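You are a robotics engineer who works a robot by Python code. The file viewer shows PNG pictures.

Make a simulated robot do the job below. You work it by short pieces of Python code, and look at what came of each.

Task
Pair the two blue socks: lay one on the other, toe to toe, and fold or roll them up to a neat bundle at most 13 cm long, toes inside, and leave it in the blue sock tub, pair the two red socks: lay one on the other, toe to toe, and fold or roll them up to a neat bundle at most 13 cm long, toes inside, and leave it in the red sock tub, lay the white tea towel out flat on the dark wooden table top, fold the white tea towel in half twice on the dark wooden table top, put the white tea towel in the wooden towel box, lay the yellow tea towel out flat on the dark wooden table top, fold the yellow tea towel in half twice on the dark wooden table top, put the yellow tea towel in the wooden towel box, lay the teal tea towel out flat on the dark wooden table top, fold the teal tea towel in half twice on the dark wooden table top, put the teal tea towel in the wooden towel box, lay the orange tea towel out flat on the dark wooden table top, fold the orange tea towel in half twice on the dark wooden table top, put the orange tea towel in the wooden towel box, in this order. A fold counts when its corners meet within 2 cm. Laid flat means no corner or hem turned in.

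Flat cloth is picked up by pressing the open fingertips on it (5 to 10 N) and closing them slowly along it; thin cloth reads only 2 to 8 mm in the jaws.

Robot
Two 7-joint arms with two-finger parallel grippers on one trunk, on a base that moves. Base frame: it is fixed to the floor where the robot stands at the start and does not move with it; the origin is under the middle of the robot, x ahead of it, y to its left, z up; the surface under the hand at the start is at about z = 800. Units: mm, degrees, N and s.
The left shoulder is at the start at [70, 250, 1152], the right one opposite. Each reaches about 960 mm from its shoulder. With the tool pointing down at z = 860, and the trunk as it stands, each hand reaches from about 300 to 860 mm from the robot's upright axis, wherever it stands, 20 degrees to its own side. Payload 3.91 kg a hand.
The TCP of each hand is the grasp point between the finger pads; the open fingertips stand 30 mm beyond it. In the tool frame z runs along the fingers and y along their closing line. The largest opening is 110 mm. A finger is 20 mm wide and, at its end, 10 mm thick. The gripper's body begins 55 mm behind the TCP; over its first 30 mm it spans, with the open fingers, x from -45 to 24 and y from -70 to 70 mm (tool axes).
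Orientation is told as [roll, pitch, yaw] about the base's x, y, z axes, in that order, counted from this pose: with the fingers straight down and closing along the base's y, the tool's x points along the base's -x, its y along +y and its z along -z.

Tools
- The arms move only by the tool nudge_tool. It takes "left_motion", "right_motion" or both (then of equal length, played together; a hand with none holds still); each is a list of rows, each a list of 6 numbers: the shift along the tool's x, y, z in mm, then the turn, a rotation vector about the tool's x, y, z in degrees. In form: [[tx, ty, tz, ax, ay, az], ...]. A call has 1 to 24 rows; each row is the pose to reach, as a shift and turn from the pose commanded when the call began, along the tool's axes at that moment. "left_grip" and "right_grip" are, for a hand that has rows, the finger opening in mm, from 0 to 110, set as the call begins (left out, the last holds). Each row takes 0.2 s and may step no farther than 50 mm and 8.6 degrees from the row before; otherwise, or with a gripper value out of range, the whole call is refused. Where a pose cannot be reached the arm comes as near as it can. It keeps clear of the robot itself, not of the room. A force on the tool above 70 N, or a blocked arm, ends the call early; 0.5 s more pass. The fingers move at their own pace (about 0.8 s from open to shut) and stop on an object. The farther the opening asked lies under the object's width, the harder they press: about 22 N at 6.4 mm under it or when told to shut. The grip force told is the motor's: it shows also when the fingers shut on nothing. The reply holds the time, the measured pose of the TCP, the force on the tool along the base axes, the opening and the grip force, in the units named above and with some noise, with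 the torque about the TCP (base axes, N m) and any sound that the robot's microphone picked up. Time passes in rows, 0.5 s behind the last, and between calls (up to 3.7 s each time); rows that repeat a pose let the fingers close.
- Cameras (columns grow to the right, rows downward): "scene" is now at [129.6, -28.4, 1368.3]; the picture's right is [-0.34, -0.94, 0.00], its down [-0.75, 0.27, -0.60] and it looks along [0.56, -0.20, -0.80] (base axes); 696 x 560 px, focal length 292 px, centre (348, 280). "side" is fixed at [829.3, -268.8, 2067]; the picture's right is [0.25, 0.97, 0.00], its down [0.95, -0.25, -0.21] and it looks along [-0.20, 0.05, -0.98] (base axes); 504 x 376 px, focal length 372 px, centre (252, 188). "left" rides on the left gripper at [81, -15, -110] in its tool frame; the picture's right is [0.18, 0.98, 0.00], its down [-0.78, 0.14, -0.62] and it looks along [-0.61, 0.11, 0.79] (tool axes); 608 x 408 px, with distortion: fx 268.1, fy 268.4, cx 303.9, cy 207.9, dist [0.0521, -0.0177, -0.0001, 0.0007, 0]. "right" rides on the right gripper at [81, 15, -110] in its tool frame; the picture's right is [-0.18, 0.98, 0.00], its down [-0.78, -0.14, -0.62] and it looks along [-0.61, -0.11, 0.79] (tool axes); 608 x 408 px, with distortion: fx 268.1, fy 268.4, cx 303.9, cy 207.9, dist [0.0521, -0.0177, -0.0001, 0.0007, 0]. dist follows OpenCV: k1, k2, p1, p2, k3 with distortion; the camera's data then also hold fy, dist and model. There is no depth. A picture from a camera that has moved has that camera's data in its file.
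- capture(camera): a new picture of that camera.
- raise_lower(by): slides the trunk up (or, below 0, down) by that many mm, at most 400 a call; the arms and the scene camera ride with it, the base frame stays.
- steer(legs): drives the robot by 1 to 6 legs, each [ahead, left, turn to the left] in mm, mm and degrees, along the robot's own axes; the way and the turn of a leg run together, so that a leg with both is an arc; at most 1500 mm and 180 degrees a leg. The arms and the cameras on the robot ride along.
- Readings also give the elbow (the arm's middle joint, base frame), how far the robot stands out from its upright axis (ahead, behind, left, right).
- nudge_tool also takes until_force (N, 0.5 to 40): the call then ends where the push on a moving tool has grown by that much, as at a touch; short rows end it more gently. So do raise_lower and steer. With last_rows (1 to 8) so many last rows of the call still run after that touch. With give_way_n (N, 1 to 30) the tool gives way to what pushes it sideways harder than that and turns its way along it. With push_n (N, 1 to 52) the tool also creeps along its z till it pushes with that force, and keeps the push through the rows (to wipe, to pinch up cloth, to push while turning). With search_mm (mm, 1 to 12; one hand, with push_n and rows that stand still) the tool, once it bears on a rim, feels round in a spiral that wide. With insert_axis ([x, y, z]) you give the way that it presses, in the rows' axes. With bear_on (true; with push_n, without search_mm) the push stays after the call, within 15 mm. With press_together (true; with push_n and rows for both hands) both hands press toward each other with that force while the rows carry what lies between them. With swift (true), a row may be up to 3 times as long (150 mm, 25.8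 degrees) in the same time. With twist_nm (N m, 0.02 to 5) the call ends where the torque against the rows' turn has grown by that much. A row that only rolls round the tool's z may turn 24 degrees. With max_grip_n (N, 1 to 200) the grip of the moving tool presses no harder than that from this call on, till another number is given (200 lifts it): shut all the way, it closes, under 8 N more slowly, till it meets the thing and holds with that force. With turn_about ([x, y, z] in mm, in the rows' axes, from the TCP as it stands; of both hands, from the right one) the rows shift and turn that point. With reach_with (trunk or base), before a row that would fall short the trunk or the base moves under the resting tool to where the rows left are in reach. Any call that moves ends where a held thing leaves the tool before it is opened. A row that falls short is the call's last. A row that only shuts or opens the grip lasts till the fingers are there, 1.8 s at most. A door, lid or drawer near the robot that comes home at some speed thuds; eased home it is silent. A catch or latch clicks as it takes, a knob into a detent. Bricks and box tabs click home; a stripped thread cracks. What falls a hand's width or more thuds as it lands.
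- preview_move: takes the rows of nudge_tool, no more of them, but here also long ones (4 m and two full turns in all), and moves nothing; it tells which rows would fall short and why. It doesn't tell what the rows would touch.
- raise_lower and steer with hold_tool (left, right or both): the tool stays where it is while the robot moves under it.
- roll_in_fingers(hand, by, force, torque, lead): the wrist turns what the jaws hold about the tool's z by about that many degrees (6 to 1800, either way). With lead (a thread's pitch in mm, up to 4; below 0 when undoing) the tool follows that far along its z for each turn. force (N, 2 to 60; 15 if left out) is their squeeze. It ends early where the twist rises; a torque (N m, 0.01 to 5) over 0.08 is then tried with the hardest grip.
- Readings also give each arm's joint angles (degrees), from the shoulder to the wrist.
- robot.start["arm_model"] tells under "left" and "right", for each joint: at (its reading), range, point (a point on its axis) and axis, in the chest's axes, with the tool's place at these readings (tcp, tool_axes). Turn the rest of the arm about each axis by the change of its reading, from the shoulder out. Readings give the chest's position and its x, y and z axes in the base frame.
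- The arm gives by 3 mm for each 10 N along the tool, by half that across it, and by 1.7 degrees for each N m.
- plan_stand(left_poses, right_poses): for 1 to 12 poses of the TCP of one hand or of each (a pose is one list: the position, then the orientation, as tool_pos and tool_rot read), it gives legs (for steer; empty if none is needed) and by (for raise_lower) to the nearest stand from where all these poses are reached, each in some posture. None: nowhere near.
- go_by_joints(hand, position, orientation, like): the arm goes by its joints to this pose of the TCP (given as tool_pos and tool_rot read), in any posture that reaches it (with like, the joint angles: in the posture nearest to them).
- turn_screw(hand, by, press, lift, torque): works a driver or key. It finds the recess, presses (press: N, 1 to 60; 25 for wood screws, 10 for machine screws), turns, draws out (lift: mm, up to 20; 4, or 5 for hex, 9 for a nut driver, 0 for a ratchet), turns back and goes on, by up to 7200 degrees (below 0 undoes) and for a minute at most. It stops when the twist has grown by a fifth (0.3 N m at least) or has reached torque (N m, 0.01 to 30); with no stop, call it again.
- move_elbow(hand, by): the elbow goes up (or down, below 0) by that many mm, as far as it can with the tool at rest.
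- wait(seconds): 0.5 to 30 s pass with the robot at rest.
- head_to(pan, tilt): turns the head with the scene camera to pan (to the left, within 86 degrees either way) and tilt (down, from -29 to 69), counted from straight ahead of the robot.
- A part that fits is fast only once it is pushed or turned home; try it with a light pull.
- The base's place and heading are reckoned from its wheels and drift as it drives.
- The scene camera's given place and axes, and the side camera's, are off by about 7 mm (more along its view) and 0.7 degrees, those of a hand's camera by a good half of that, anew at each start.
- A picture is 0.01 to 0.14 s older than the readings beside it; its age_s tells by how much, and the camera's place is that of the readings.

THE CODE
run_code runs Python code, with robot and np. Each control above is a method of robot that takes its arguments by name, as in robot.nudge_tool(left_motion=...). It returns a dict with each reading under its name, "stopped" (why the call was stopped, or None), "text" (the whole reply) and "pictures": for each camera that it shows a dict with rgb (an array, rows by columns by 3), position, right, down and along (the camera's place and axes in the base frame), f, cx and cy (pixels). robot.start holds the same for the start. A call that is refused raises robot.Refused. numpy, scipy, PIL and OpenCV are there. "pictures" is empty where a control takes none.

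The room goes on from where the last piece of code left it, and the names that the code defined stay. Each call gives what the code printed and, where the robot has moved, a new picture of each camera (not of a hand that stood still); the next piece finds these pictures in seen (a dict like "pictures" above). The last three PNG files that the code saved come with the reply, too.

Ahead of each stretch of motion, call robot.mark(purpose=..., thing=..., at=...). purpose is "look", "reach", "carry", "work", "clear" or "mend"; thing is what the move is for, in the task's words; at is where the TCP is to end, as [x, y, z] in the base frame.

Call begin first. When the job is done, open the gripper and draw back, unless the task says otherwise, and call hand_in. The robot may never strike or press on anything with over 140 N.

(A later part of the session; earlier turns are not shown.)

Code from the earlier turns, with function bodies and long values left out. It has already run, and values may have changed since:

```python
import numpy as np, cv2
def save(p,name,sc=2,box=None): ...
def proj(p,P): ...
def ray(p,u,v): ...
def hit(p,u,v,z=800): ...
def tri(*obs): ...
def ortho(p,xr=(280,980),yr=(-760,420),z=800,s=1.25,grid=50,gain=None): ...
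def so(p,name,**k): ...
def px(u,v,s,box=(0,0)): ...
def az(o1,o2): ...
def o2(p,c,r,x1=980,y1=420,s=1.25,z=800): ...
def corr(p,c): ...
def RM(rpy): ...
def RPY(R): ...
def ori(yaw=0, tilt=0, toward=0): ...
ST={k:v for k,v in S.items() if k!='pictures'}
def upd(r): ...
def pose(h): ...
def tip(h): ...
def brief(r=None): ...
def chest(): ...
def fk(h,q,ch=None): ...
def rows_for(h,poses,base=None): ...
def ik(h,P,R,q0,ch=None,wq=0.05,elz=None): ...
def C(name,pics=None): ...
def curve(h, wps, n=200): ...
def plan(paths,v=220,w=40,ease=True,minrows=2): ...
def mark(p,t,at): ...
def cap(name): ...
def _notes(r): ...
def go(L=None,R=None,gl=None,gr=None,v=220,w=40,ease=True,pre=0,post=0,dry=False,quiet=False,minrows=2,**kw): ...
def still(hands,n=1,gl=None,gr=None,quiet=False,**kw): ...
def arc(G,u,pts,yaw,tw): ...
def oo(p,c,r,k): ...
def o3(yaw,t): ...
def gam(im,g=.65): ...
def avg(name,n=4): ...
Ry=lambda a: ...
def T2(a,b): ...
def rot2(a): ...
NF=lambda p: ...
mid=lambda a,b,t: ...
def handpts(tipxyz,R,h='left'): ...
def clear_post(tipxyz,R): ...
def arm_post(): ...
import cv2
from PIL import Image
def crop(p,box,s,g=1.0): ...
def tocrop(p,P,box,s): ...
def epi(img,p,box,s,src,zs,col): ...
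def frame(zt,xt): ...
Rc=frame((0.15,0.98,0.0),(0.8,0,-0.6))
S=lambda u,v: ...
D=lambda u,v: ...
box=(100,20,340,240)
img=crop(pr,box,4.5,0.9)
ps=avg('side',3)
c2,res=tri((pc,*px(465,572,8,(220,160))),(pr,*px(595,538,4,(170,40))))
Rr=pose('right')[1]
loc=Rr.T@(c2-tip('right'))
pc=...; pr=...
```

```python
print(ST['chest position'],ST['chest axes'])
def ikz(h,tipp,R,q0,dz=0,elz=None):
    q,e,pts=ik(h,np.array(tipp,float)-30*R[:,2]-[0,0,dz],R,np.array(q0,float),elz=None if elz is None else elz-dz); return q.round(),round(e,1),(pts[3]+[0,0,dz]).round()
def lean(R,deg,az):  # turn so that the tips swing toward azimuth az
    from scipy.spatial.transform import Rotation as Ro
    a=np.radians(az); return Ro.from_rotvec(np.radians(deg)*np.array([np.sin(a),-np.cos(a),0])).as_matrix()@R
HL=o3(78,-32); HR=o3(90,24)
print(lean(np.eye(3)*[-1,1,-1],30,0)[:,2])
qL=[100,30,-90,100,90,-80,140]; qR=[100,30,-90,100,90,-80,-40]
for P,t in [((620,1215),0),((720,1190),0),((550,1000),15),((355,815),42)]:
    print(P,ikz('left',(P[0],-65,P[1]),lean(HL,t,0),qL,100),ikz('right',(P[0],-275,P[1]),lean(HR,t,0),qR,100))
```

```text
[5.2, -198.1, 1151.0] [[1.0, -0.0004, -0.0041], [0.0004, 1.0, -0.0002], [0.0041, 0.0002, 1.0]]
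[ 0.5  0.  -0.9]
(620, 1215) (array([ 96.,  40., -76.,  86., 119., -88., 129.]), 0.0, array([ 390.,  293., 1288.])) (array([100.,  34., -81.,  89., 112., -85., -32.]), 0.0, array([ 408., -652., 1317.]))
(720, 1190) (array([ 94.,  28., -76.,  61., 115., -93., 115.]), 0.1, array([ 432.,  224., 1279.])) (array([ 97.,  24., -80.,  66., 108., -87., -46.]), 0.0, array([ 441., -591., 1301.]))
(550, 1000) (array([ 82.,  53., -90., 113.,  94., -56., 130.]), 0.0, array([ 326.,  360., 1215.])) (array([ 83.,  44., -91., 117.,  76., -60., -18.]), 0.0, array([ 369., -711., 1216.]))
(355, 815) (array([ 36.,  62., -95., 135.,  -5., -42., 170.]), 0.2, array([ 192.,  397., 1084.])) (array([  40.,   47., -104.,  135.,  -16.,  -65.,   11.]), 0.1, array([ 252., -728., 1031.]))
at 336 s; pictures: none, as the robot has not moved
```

```python
from scipy.spatial.transform import Rotation as Ro, Slerp
def sl(R0,R1,f): return Slerp([0,1],Ro.from_matrix([R0,R1]))(f).as_matrix()
def spread(PL,PR,RL_,RR_,n=5,dip=18,lift=0):
    a0,b0=tip('left'),tip('right'); A0,B0=pose('left')[1],pose('right')[1]
    PL,PR=np.array(PL,float),np.array(PR,float); d0,d1=b0-a0,PR-PL; m0,m1=(a0+b0)/2,(PL+PR)/2
    n0,n1=np.linalg.norm(d0),np.linalg.norm(d1); om=np.arccos(d0@d1/n0/n1); WL=[];WR=[]
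    for f in np.linspace(0,1,n+1)[1:]:
        u=(np.sin((1-f)*om)*d0/n0+np.sin(f*om)*d1/n1)/np.sin(om); d=u*(n0+(n1-n0)*f-dip*np.sin(np.pi*f)); m=m0+(m1-m0)*f+[0,0,lift*np.sin(np.pi*f)]
        WL.append((m-d/2,sl(A0,RL_,f))); WR.append((m+d/2,sl(B0,RR_,f)))
    return WL,WR
mark('work','white tea towel',(620,-275,1225))
upd(robot.raise_lower(by=100)); brief()
WL,WR=spread((620,-65,1225),(620,-270,1225),HL,HR)
r=go(L=WL,R=WR,dry=True); print(r['text'][:400])
if 'every row' in r['text']:
    go(L=WL,R=WR,v=160,w=42)
    pc=cap('scene'); save(pc,'a.png',3,(180,60,500,400))
```

```text
t 337.8 stopped None
  left tcp [ 581.6  -64.2 1388.2] tip [ 589.3  -65.6 1359.2] rot [ -0.1 -15.2 -10.2] F [-0.1  0.3 -0.8] w 2.3 g 22.2 
      q [ 120.3   32.3  -82.9   91.1  104.9 -102.3   51.8] el [ 370.   248.  1430.1]
  right tcp [ 527.7  -87.9 1148.4] tip [ 532.2  -58.2 1148.6] rot [-90.5 -37.2 171.7] F [ 2.  -0.1  1.3] w 2.1 g 22.5 
      q [ 68.6  30.4 -80.8 111.2 106.2  -5.2 -86.9] el [ 401.9 -634.  1125.1]
14 rows; every row is in reach
every row is in reach
t 341.2 stopped None
  left tcp [ 621.7  -50.2 1251.3] tip [ 618.3  -65.9 1225.9] rot [ 0.  32.3 77.8] F [-0.5  0.7  0.3] w 2.3 g 21.9 
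      q [105.1  40.9 -88.4  86.2 127.  -83.  125.6] el [ 375.   298.2 1334. ]
  right tcp [ 618.1 -282.3 1254. ] tip [ 618.1 -270.1 1226.6] rot [  0.1 -23.9  89.9] F [ 0.5  0.4 -0.2] w 2.1 g 22.5 
      q [ 126.2   30.  -116.6   89.1  137.2  -66.8  -43.7] el [ 361.9 -632.8 1453. ]
at 342 s; pictures: scene, right, left, side, a.png
```

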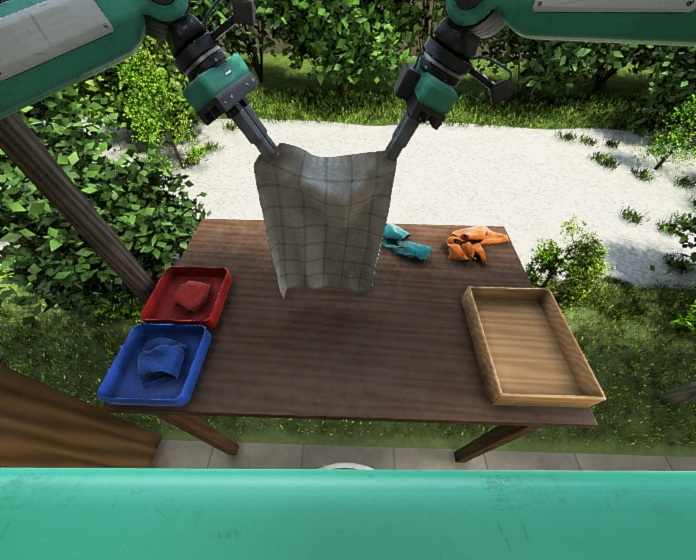

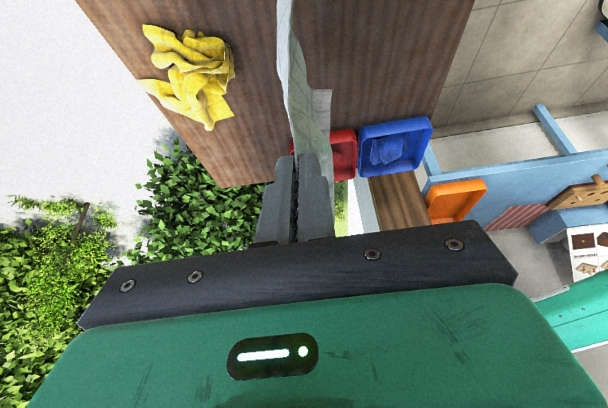

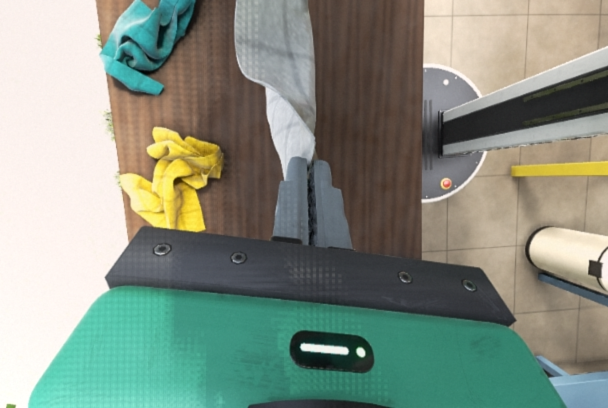

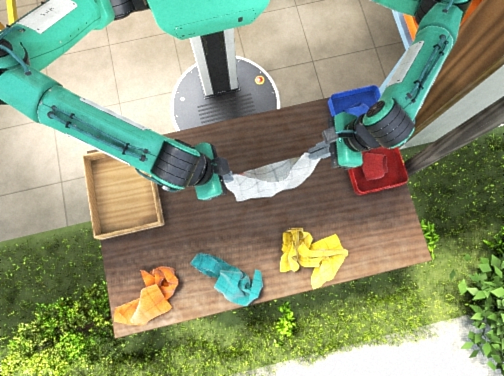

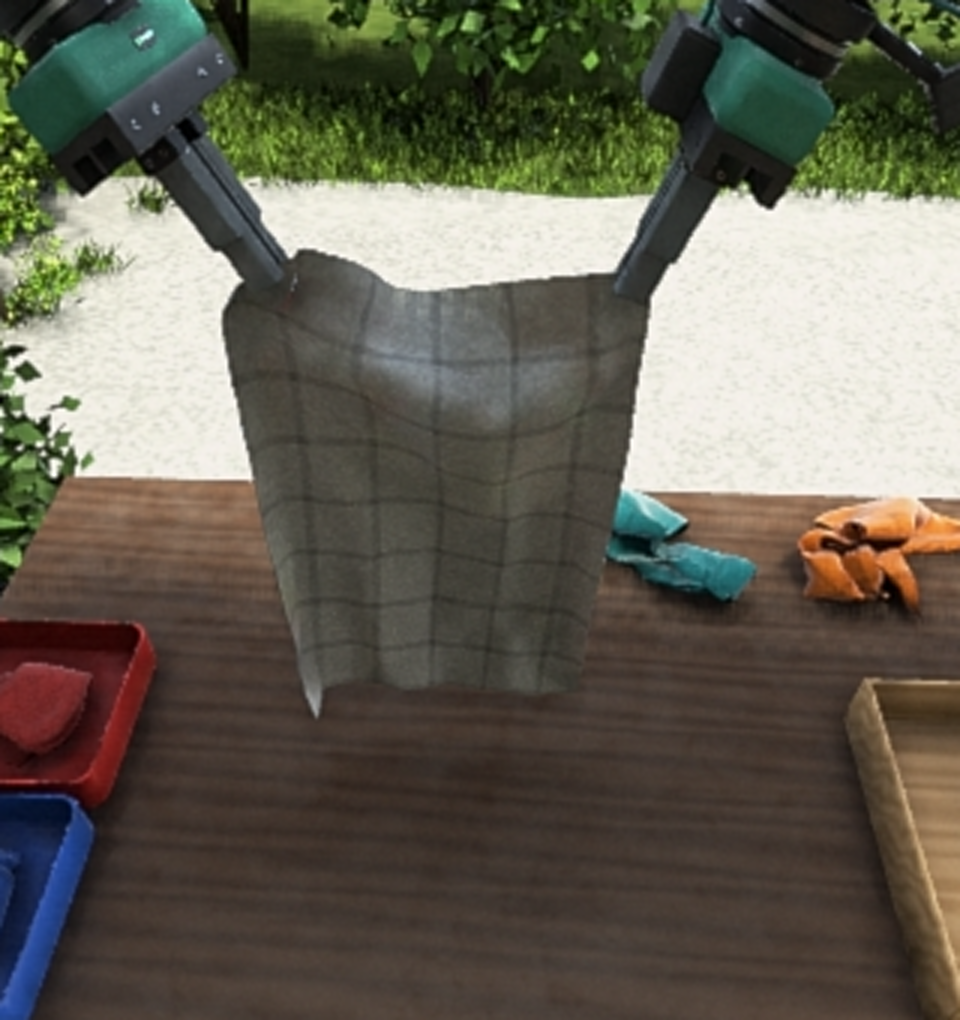

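```python
def vplane(p,x0,yr,zr,s=2.5,g=0.8,name='a.png',grid=20):
    ys=np.arange(yr[1],yr[0],-1/s); zs=np.arange(zr[1],zr[0],-1/s); Y,Zz=np.meshgrid(ys,zs)
    P=np.stack([np.full_like(Y,x0),Y,Zz],-1).reshape(-1,3)
    uv=np.array(proj(p,P)); uv=uv if uv.shape[0]==len(P) else uv.T
    img=cv2.remap(np.ascontiguousarray(gam(p['rgb'],g)),uv[:,0].reshape(Y.shape).astype(np.float32),uv[:,1].reshape(Y.shape).astype(np.float32),cv2.INTER_CUBIC)
    for y in range(int(yr[0]//grid*grid),int(yr[1]),grid*2):
        c=int((yr[1]-y)*s); cv2.line(img,(c,0),(c,8),(255,255,0),1); cv2.putText(img,str(y),(c-14,20),0,0.4,(255,255,0),1)
    for z in range(int(zr[0]//grid*grid),int(zr[1]),grid):
        c=int((zr[1]-z)*s); cv2.line(img,(0,c),(8,c),(255,255,0),1); cv2.putText(img,str(z),(10,c+4),0,0.4,(255,255,0),1)
    Image.fromarray(img).save(name)
pc=avg('scene',3); ps=cap('side')
vplane(pc,620,(-340,20),(820,1280))
so(ps,'b.png',xr=(520,740),yr=(-340,20),s=3,z=1050,grid=20)
```

```text
at 343 s; pictures: a.png, b.png
```

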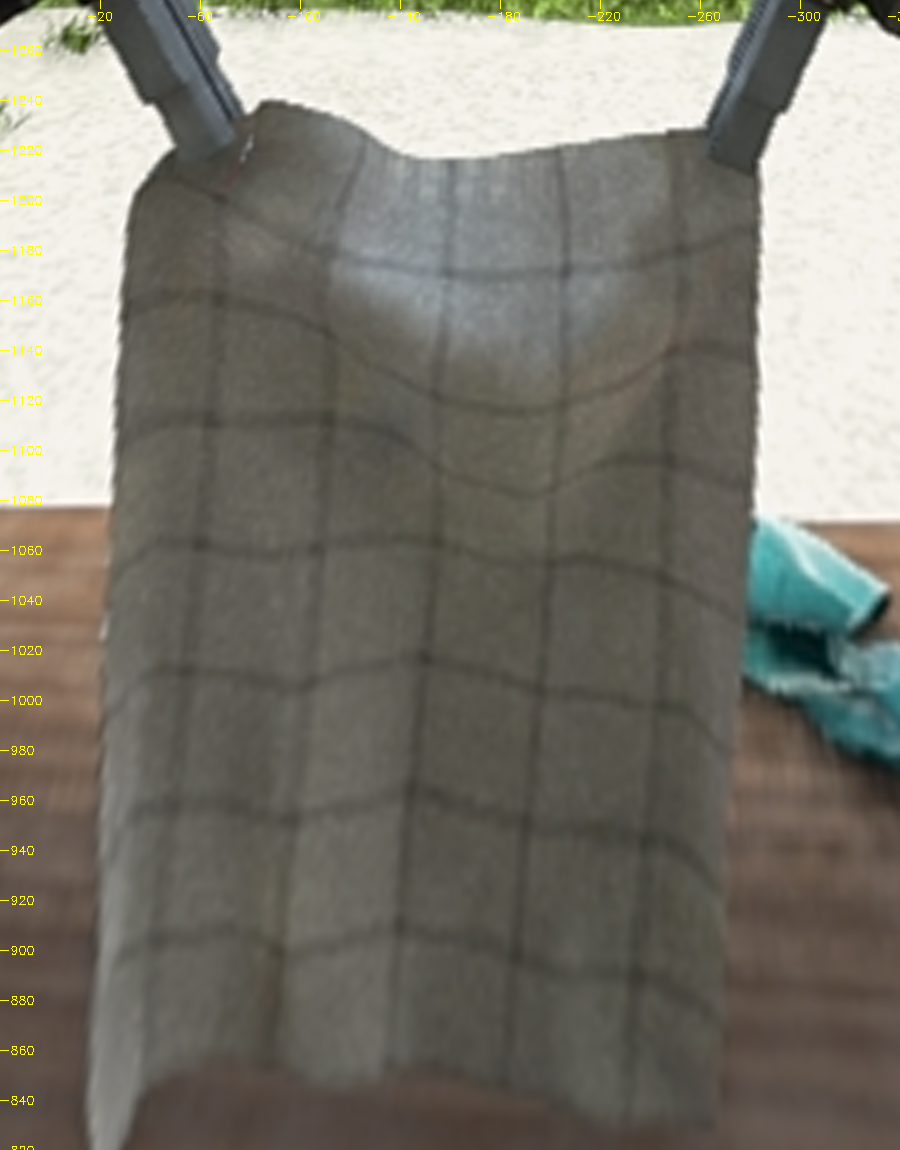

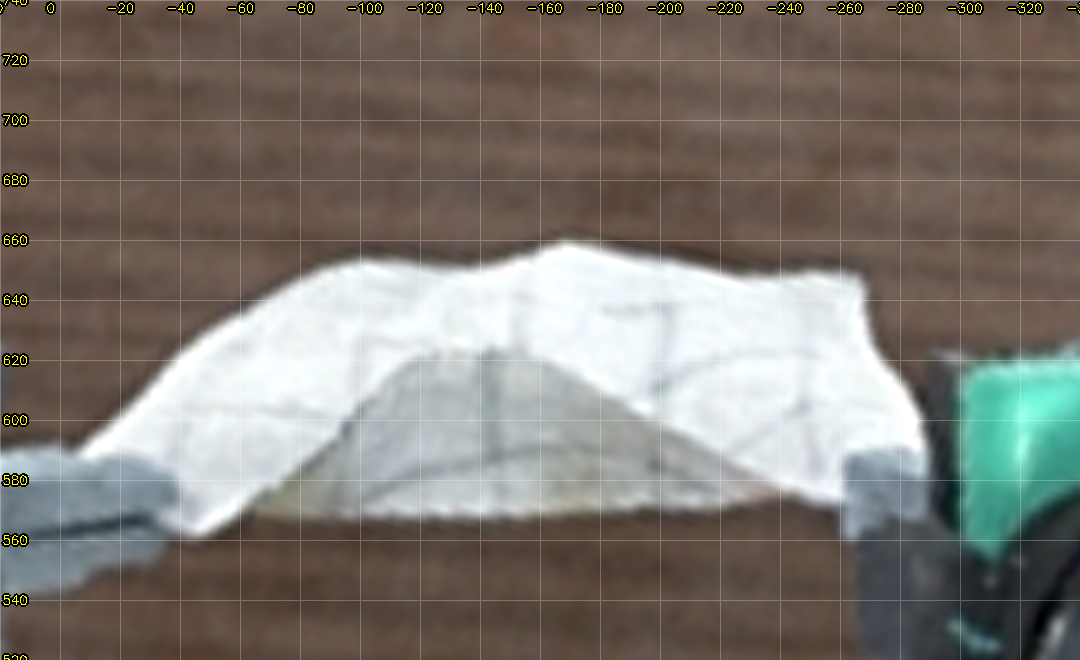

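```python
HL=o3(84,-30); HR=o3(90,26)
WL=[((715,-68,1188),HL)]; WR=[((715,-295,1203),HR)]
r=go(L=WL,R=WR,dry=True); print(r['text'][:400])
mark('work','white tea towel',(715,-295,1203))
go(L=WL,R=WR,v=110)
pc=avg('scene',2); ps=cap('side')
vplane(pc,715,(-340,20),(790,1260))
so(ps,'b.png',xr=(600,820),yr=(-340,20),s=3,z=900,grid=20)
```

```text
4 rows; every row is in reach
every row is in reach
t 344.3 stopped None
  left tcp [ 717.1  -53.  1213.6] tip [ 715.5  -67.8 1187.6] rot [ 0.2 29.8 84.2] F [-0.8  0.1  0.4] w 2.3 g 21.9 
      q [102.2  31.3 -91.4  67.4 123.2 -83.  120.9] el [ 415.1  242.1 1325. ]
  right tcp [ 715.2 -308.1 1229.7] tip [ 715.3 -295.  1202.7] rot [ -0.3 -25.8  90.3] F [ 0.7  0.4 -0.3] w 2.1 g 21.8 
      q [ 117.    25.2 -115.2   68.8  138.2  -72.   -56.5] el [ 403.9 -602.  1411.1]
at 345 s; pictures: scene, right, left, side, a.png, b.png
```

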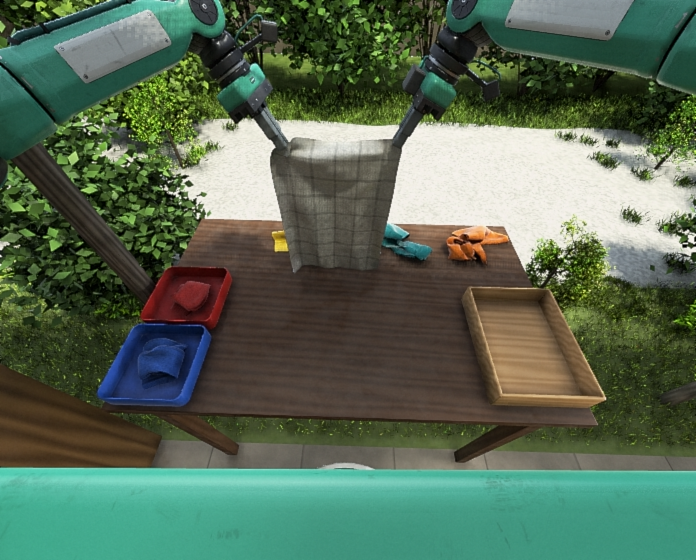

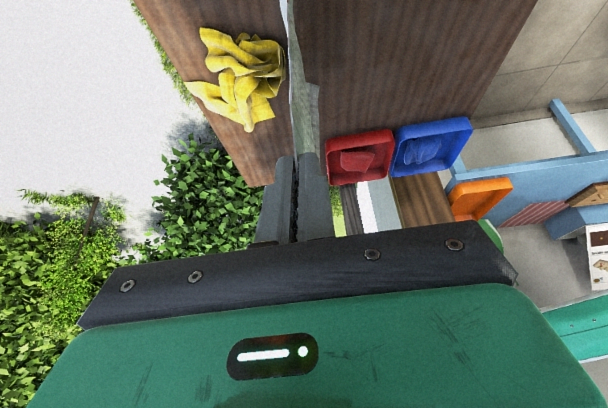

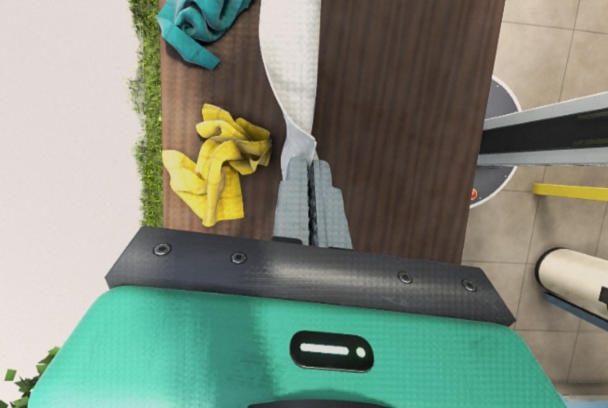

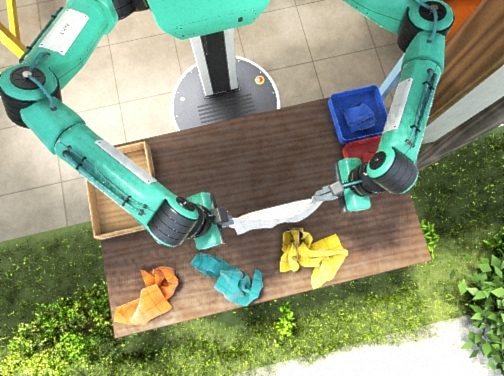

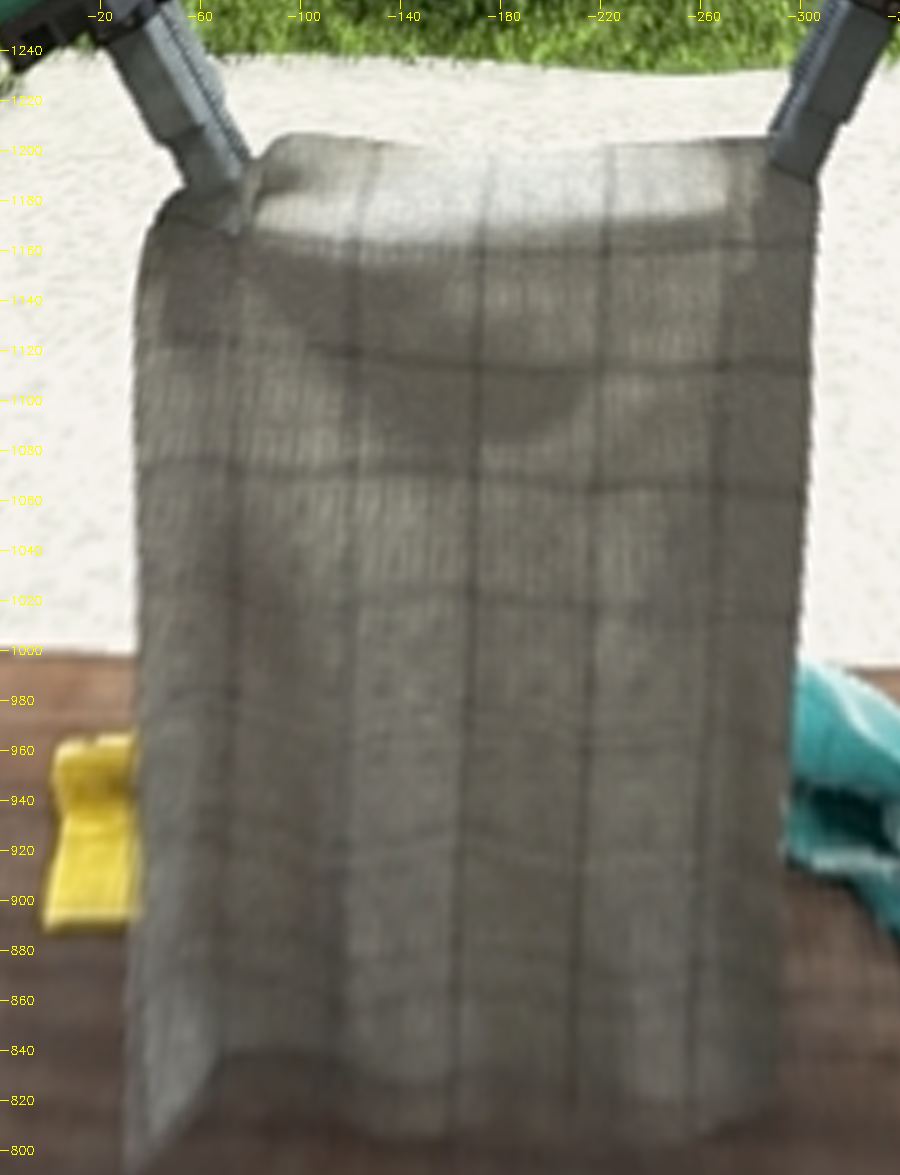

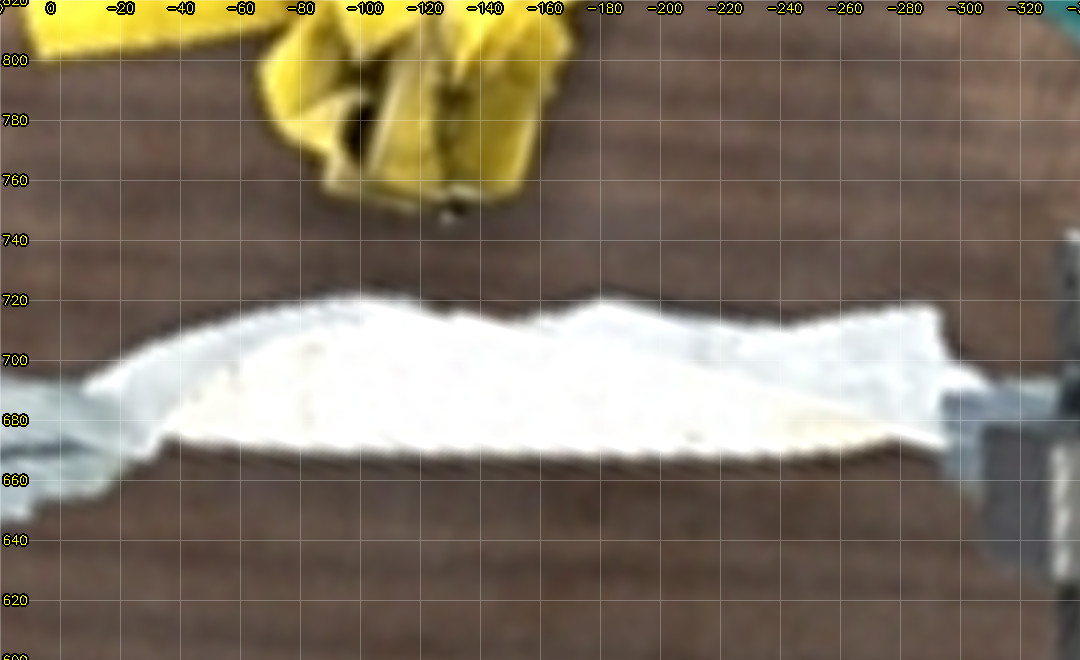

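```python
def lowz(t,R,h):
    p=handpts(t,R,h); p=p[p[:,0]>295]; return round(float(p[:,2].min())) if len(p) else None
prof=[(722,1185,722,1170,0),(690,1140,692,1125,3),(600,1050,603,1036,10),(500,950,505,937,20),(412,870,422,860,32),(348,822,363,818,42)]
WL=[((xl,-68,zl),lean(HL,t,0)) for xr,zr,xl,zl,t in prof]; WR=[((xr,-295,zr),lean(HR,t,0)) for xr,zr,xl,zl,t in prof]
print([lowz(*w,'left') for w in WL],[lowz(*w,'right') for w in WR])
r=go(L=WL,R=WR,v=170,dry=True); print(r['text'][:400])
if 'every row' in r['text']:
    mark('work','white tea towel',(348,-295,822))
    go(L=WL,R=WR,v=170)
    pc=avg('scene',2); ps=avg('side',2)
    kt=dict(xr=(290,780),yr=(-400,60),s=2.2,z=802,grid=20)
    so(pc,'a.png',**kt); so(ps,'b.png',gain=1.5,**kt)
```

```text
[1215, 1169, 1076, 964, 871, 844] [1247, 1200, 1103, 988, 889, 873]
17 rows; every row is in reach
every row is in reach
t 350.5 stopped None
  left tcp [346.7 -54.  838.9] tip [362.8 -68.9 818.5] rot [-44.2  18.2  65. ] F [0.  0.6 0.7] w 2.3 g 22.2 
      q [ 22.   60.6 -79.4 135.5  -5.3 -44.2 168.7] el [ 154.1  390.  1054.1]
  right tcp [ 330.2 -306.2  842.6] tip [ 348.2 -293.   822.5] rot [-44.8 -19.3 107.9] F [0.4 0.1 1. ] w 1.8 g 22.1 
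      q [  58.9   46.4 -125.3  137.1  -20.5  -65.3   26.7] el [ 311.1 -727.  1092.1]
at 351 s; pictures: scene, right, left, side, a.png, b.png
```

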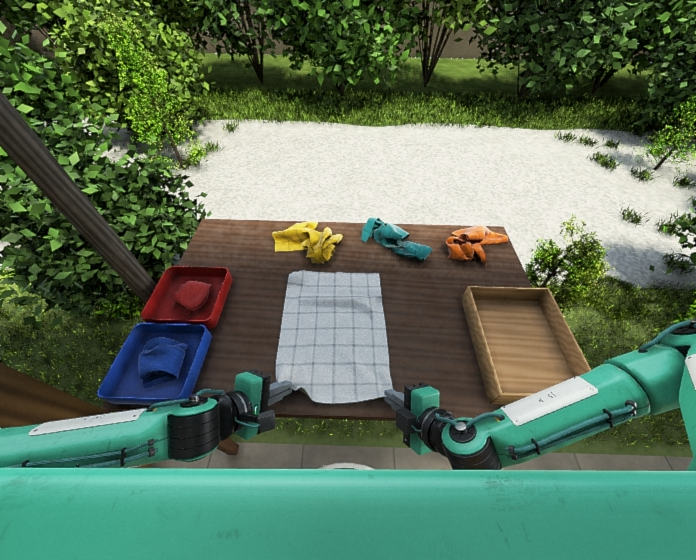

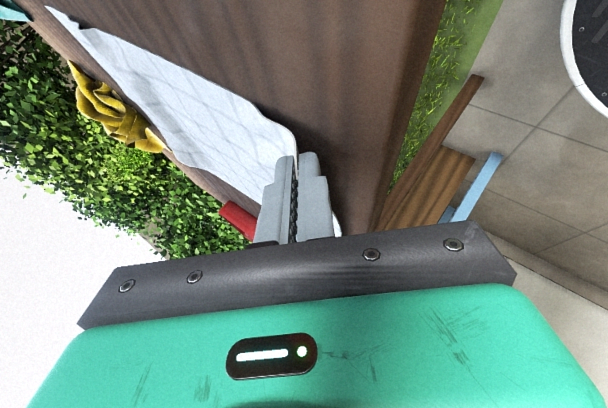

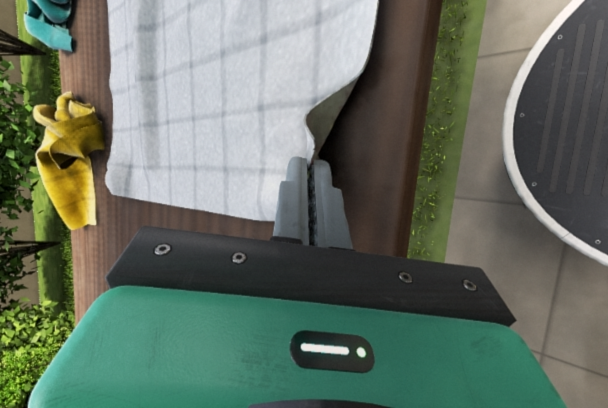

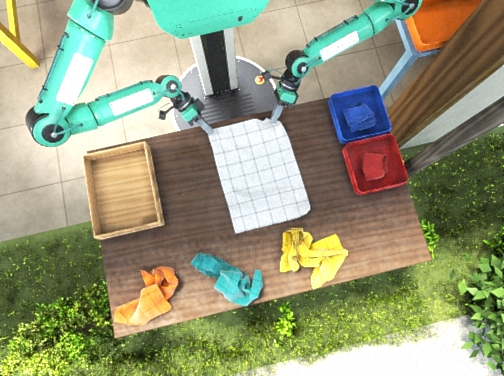

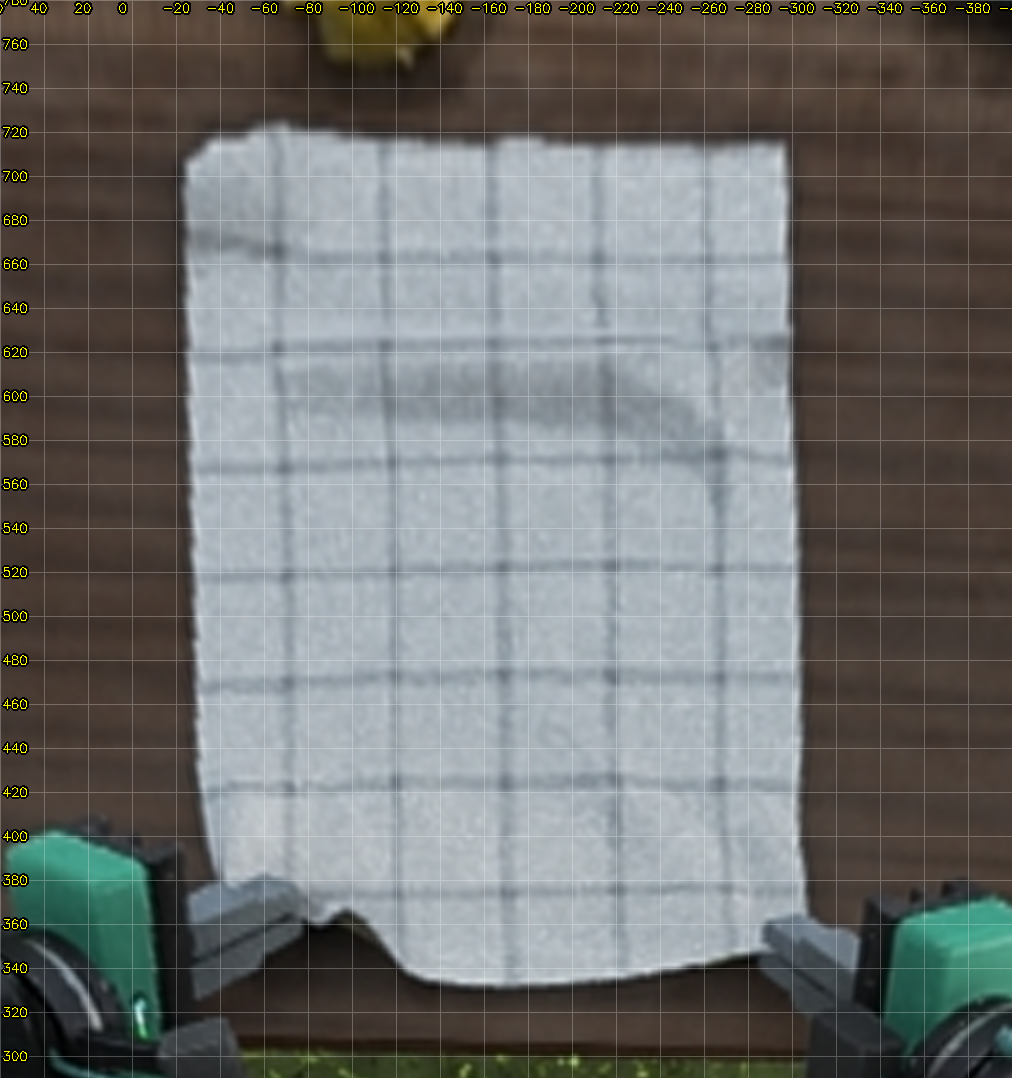

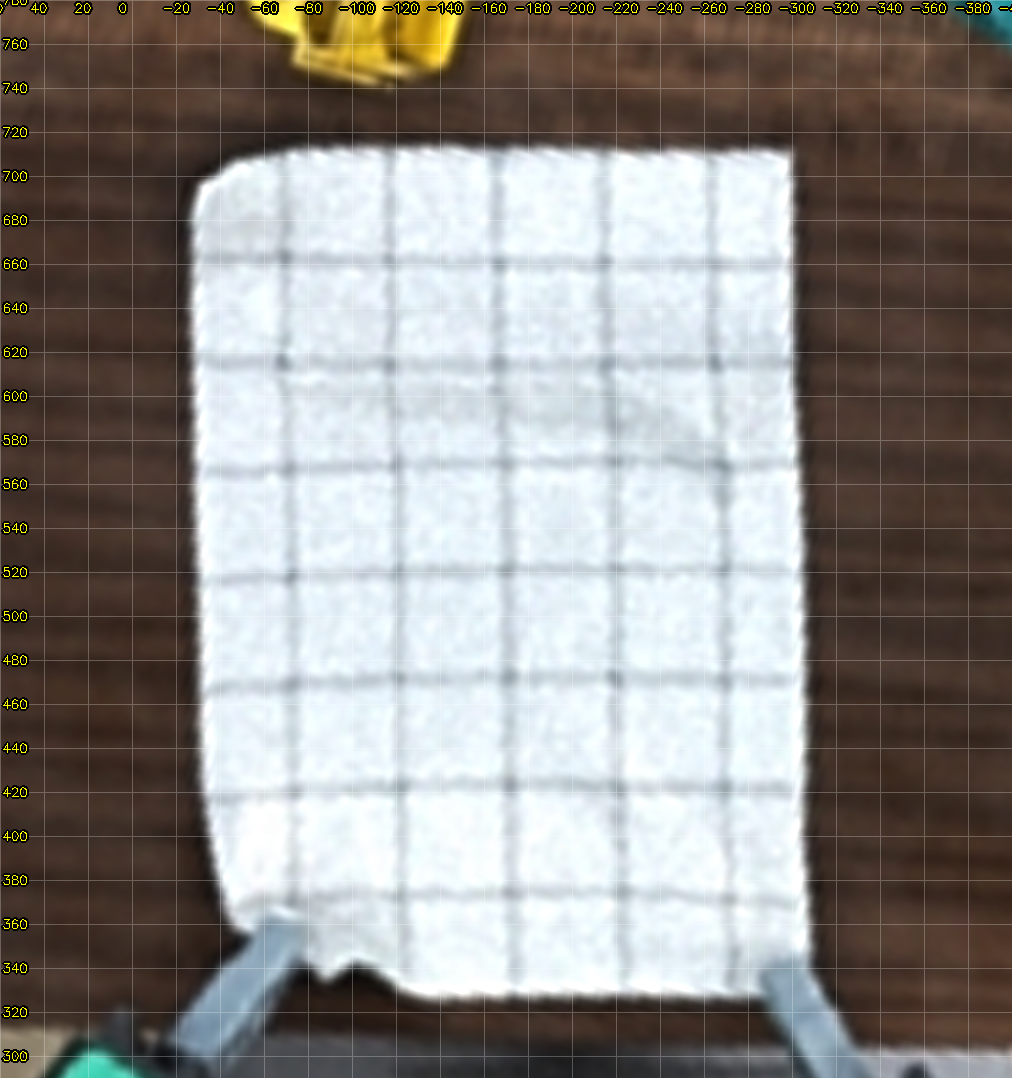

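```python
pl=avg('left',3); pr=avg('right',3)
save(gam(pl['rgb'],1.5),'a.png',4,(80,0,400,260)); save(gam(pc['rgb'],1.3),'b.png',12,(270,255,340,305)); save(gam(pr['rgb'],1.5),'c.png',4,(30,0,360,260))
```

```text
at 351 s; pictures: a.png, b.png, c.png
```

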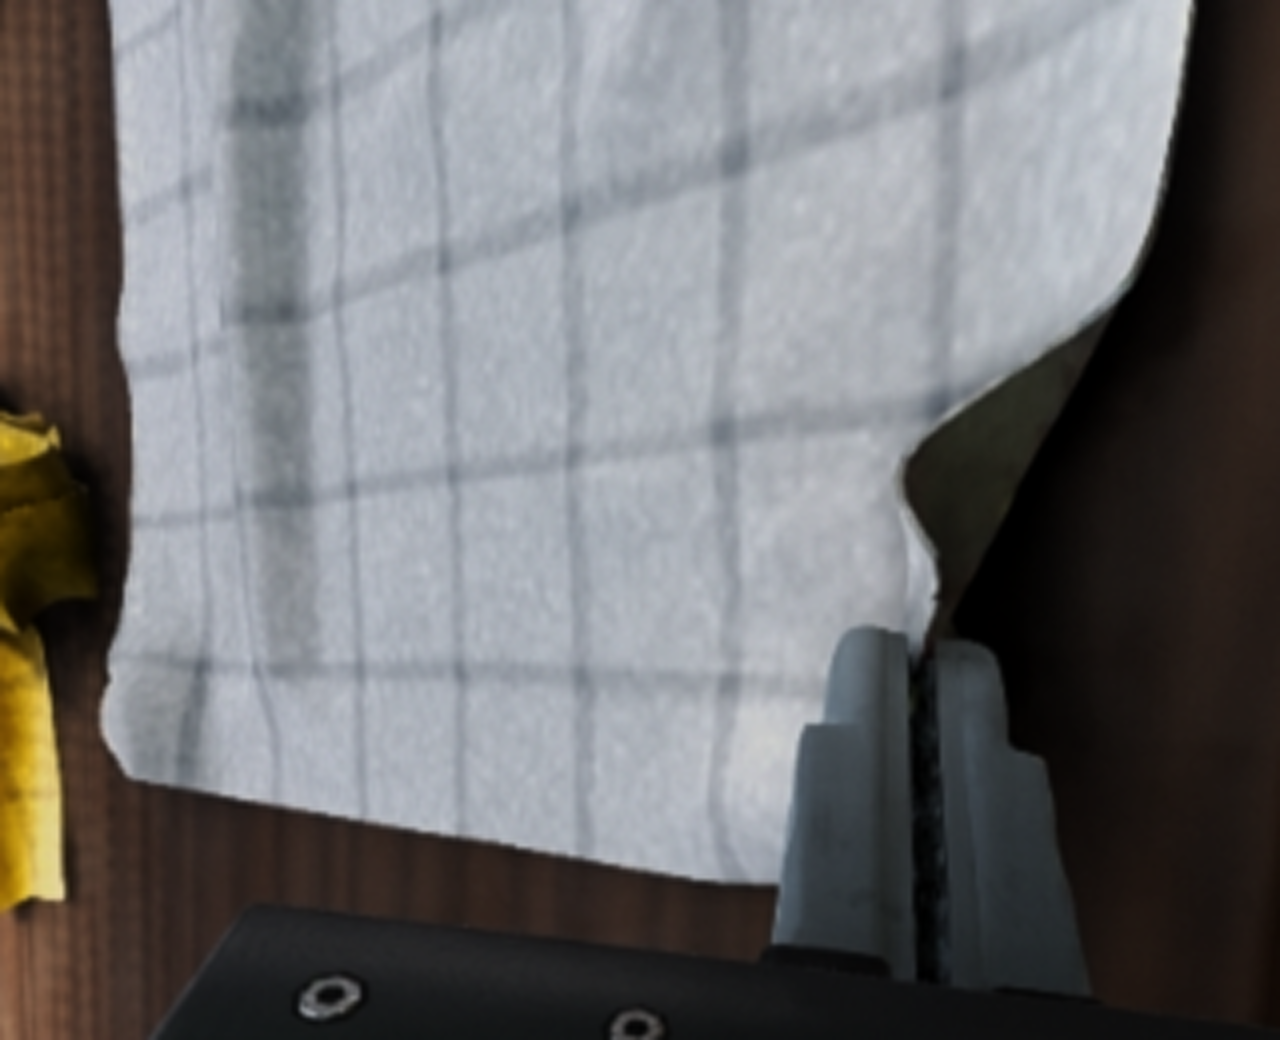

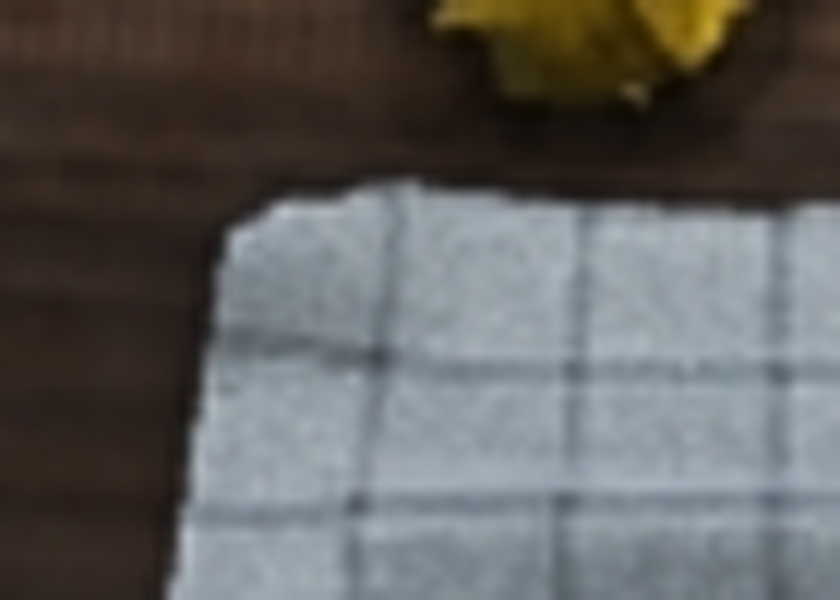

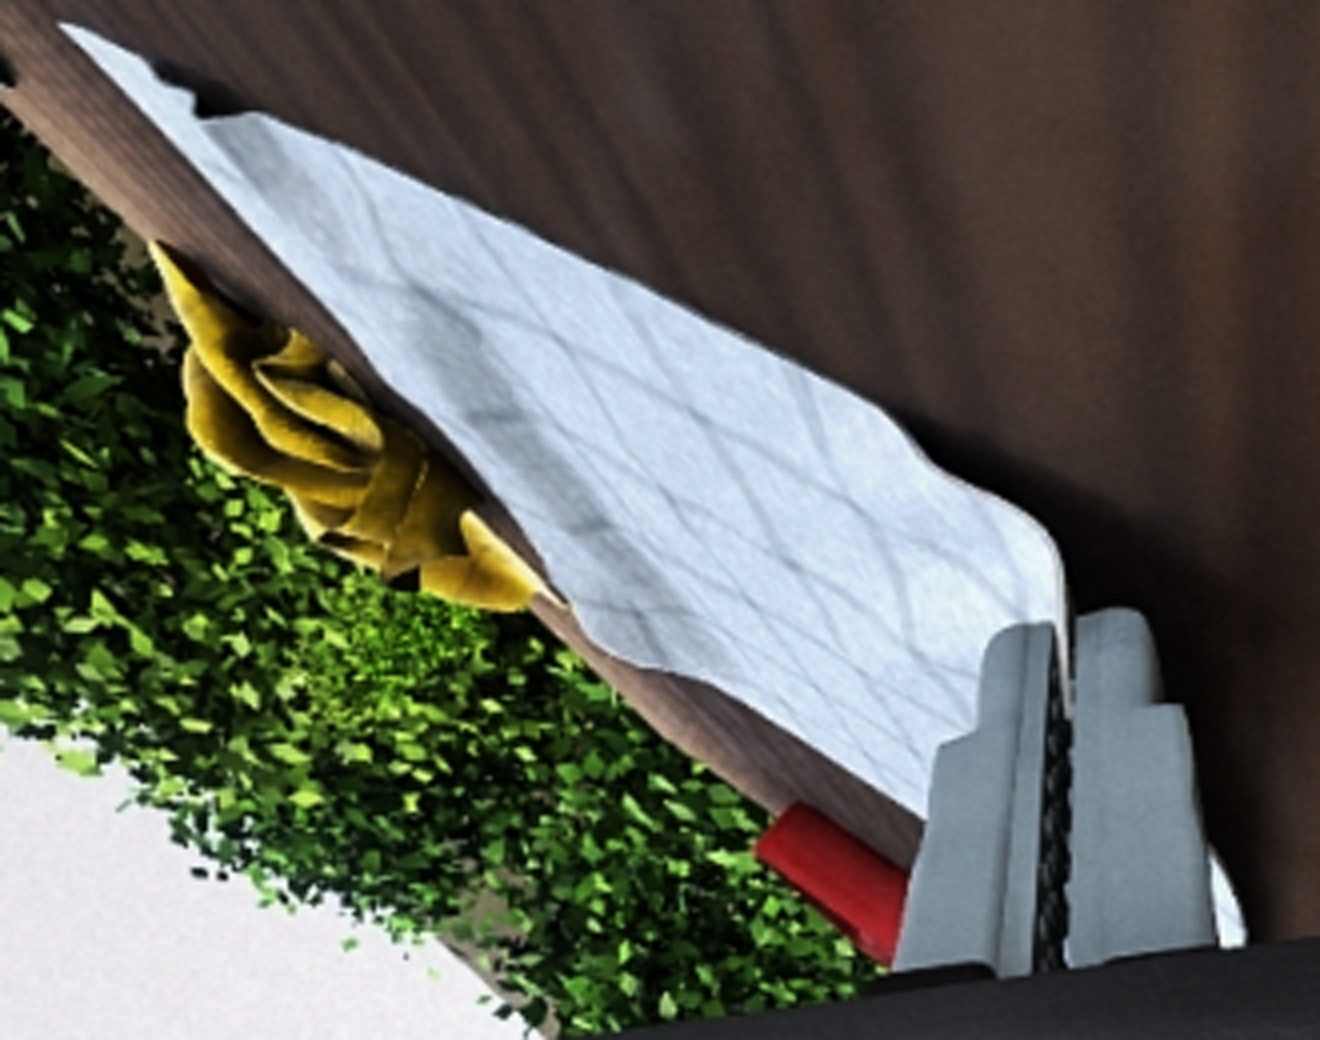

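```python
EL,ER=lean(HL,42,0),lean(HR,42,0)
WL=[((346,-68,820),EL)]; WR=[((335,-297,820),ER)]
r=go(L=WL,R=WR,v=60,dry=True); print(r['text'][:400])
go(L=WL,R=WR,v=60)
pc=avg('scene',2); ps=avg('side',2)
so(pc,'a.png',**kt); so(ps,'b.png',gain=1.5,**kt)
```

```text
3 rows; every row is in reach
every row is in reach
t 351.6 stopped None
  left tcp [329.8 -53.2 839.8] tip [346.2 -68.  819.5] rot [-44.8  17.9  65.2] F [-0.1  0.2  0.5] w 2.3 g 21.9 
      q [ 13.9  60.5 -73.7 136.9  -7.8 -44.8 166.6] el [ 128.2  389.9 1045.2]
  right tcp [ 316.7 -310.2  840. ] tip [ 334.7 -297.   820. ] rot [-45.1 -19.2 108.1] F [0.6 0.1 0.5] w 1.8 g 22.4 
      q [  56.    47.4 -124.9  137.6  -23.3  -66.    25.9] el [ 298.1 -731.8 1083. ]
at 352 s; pictures: scene, right, left, side, a.png, b.png
```

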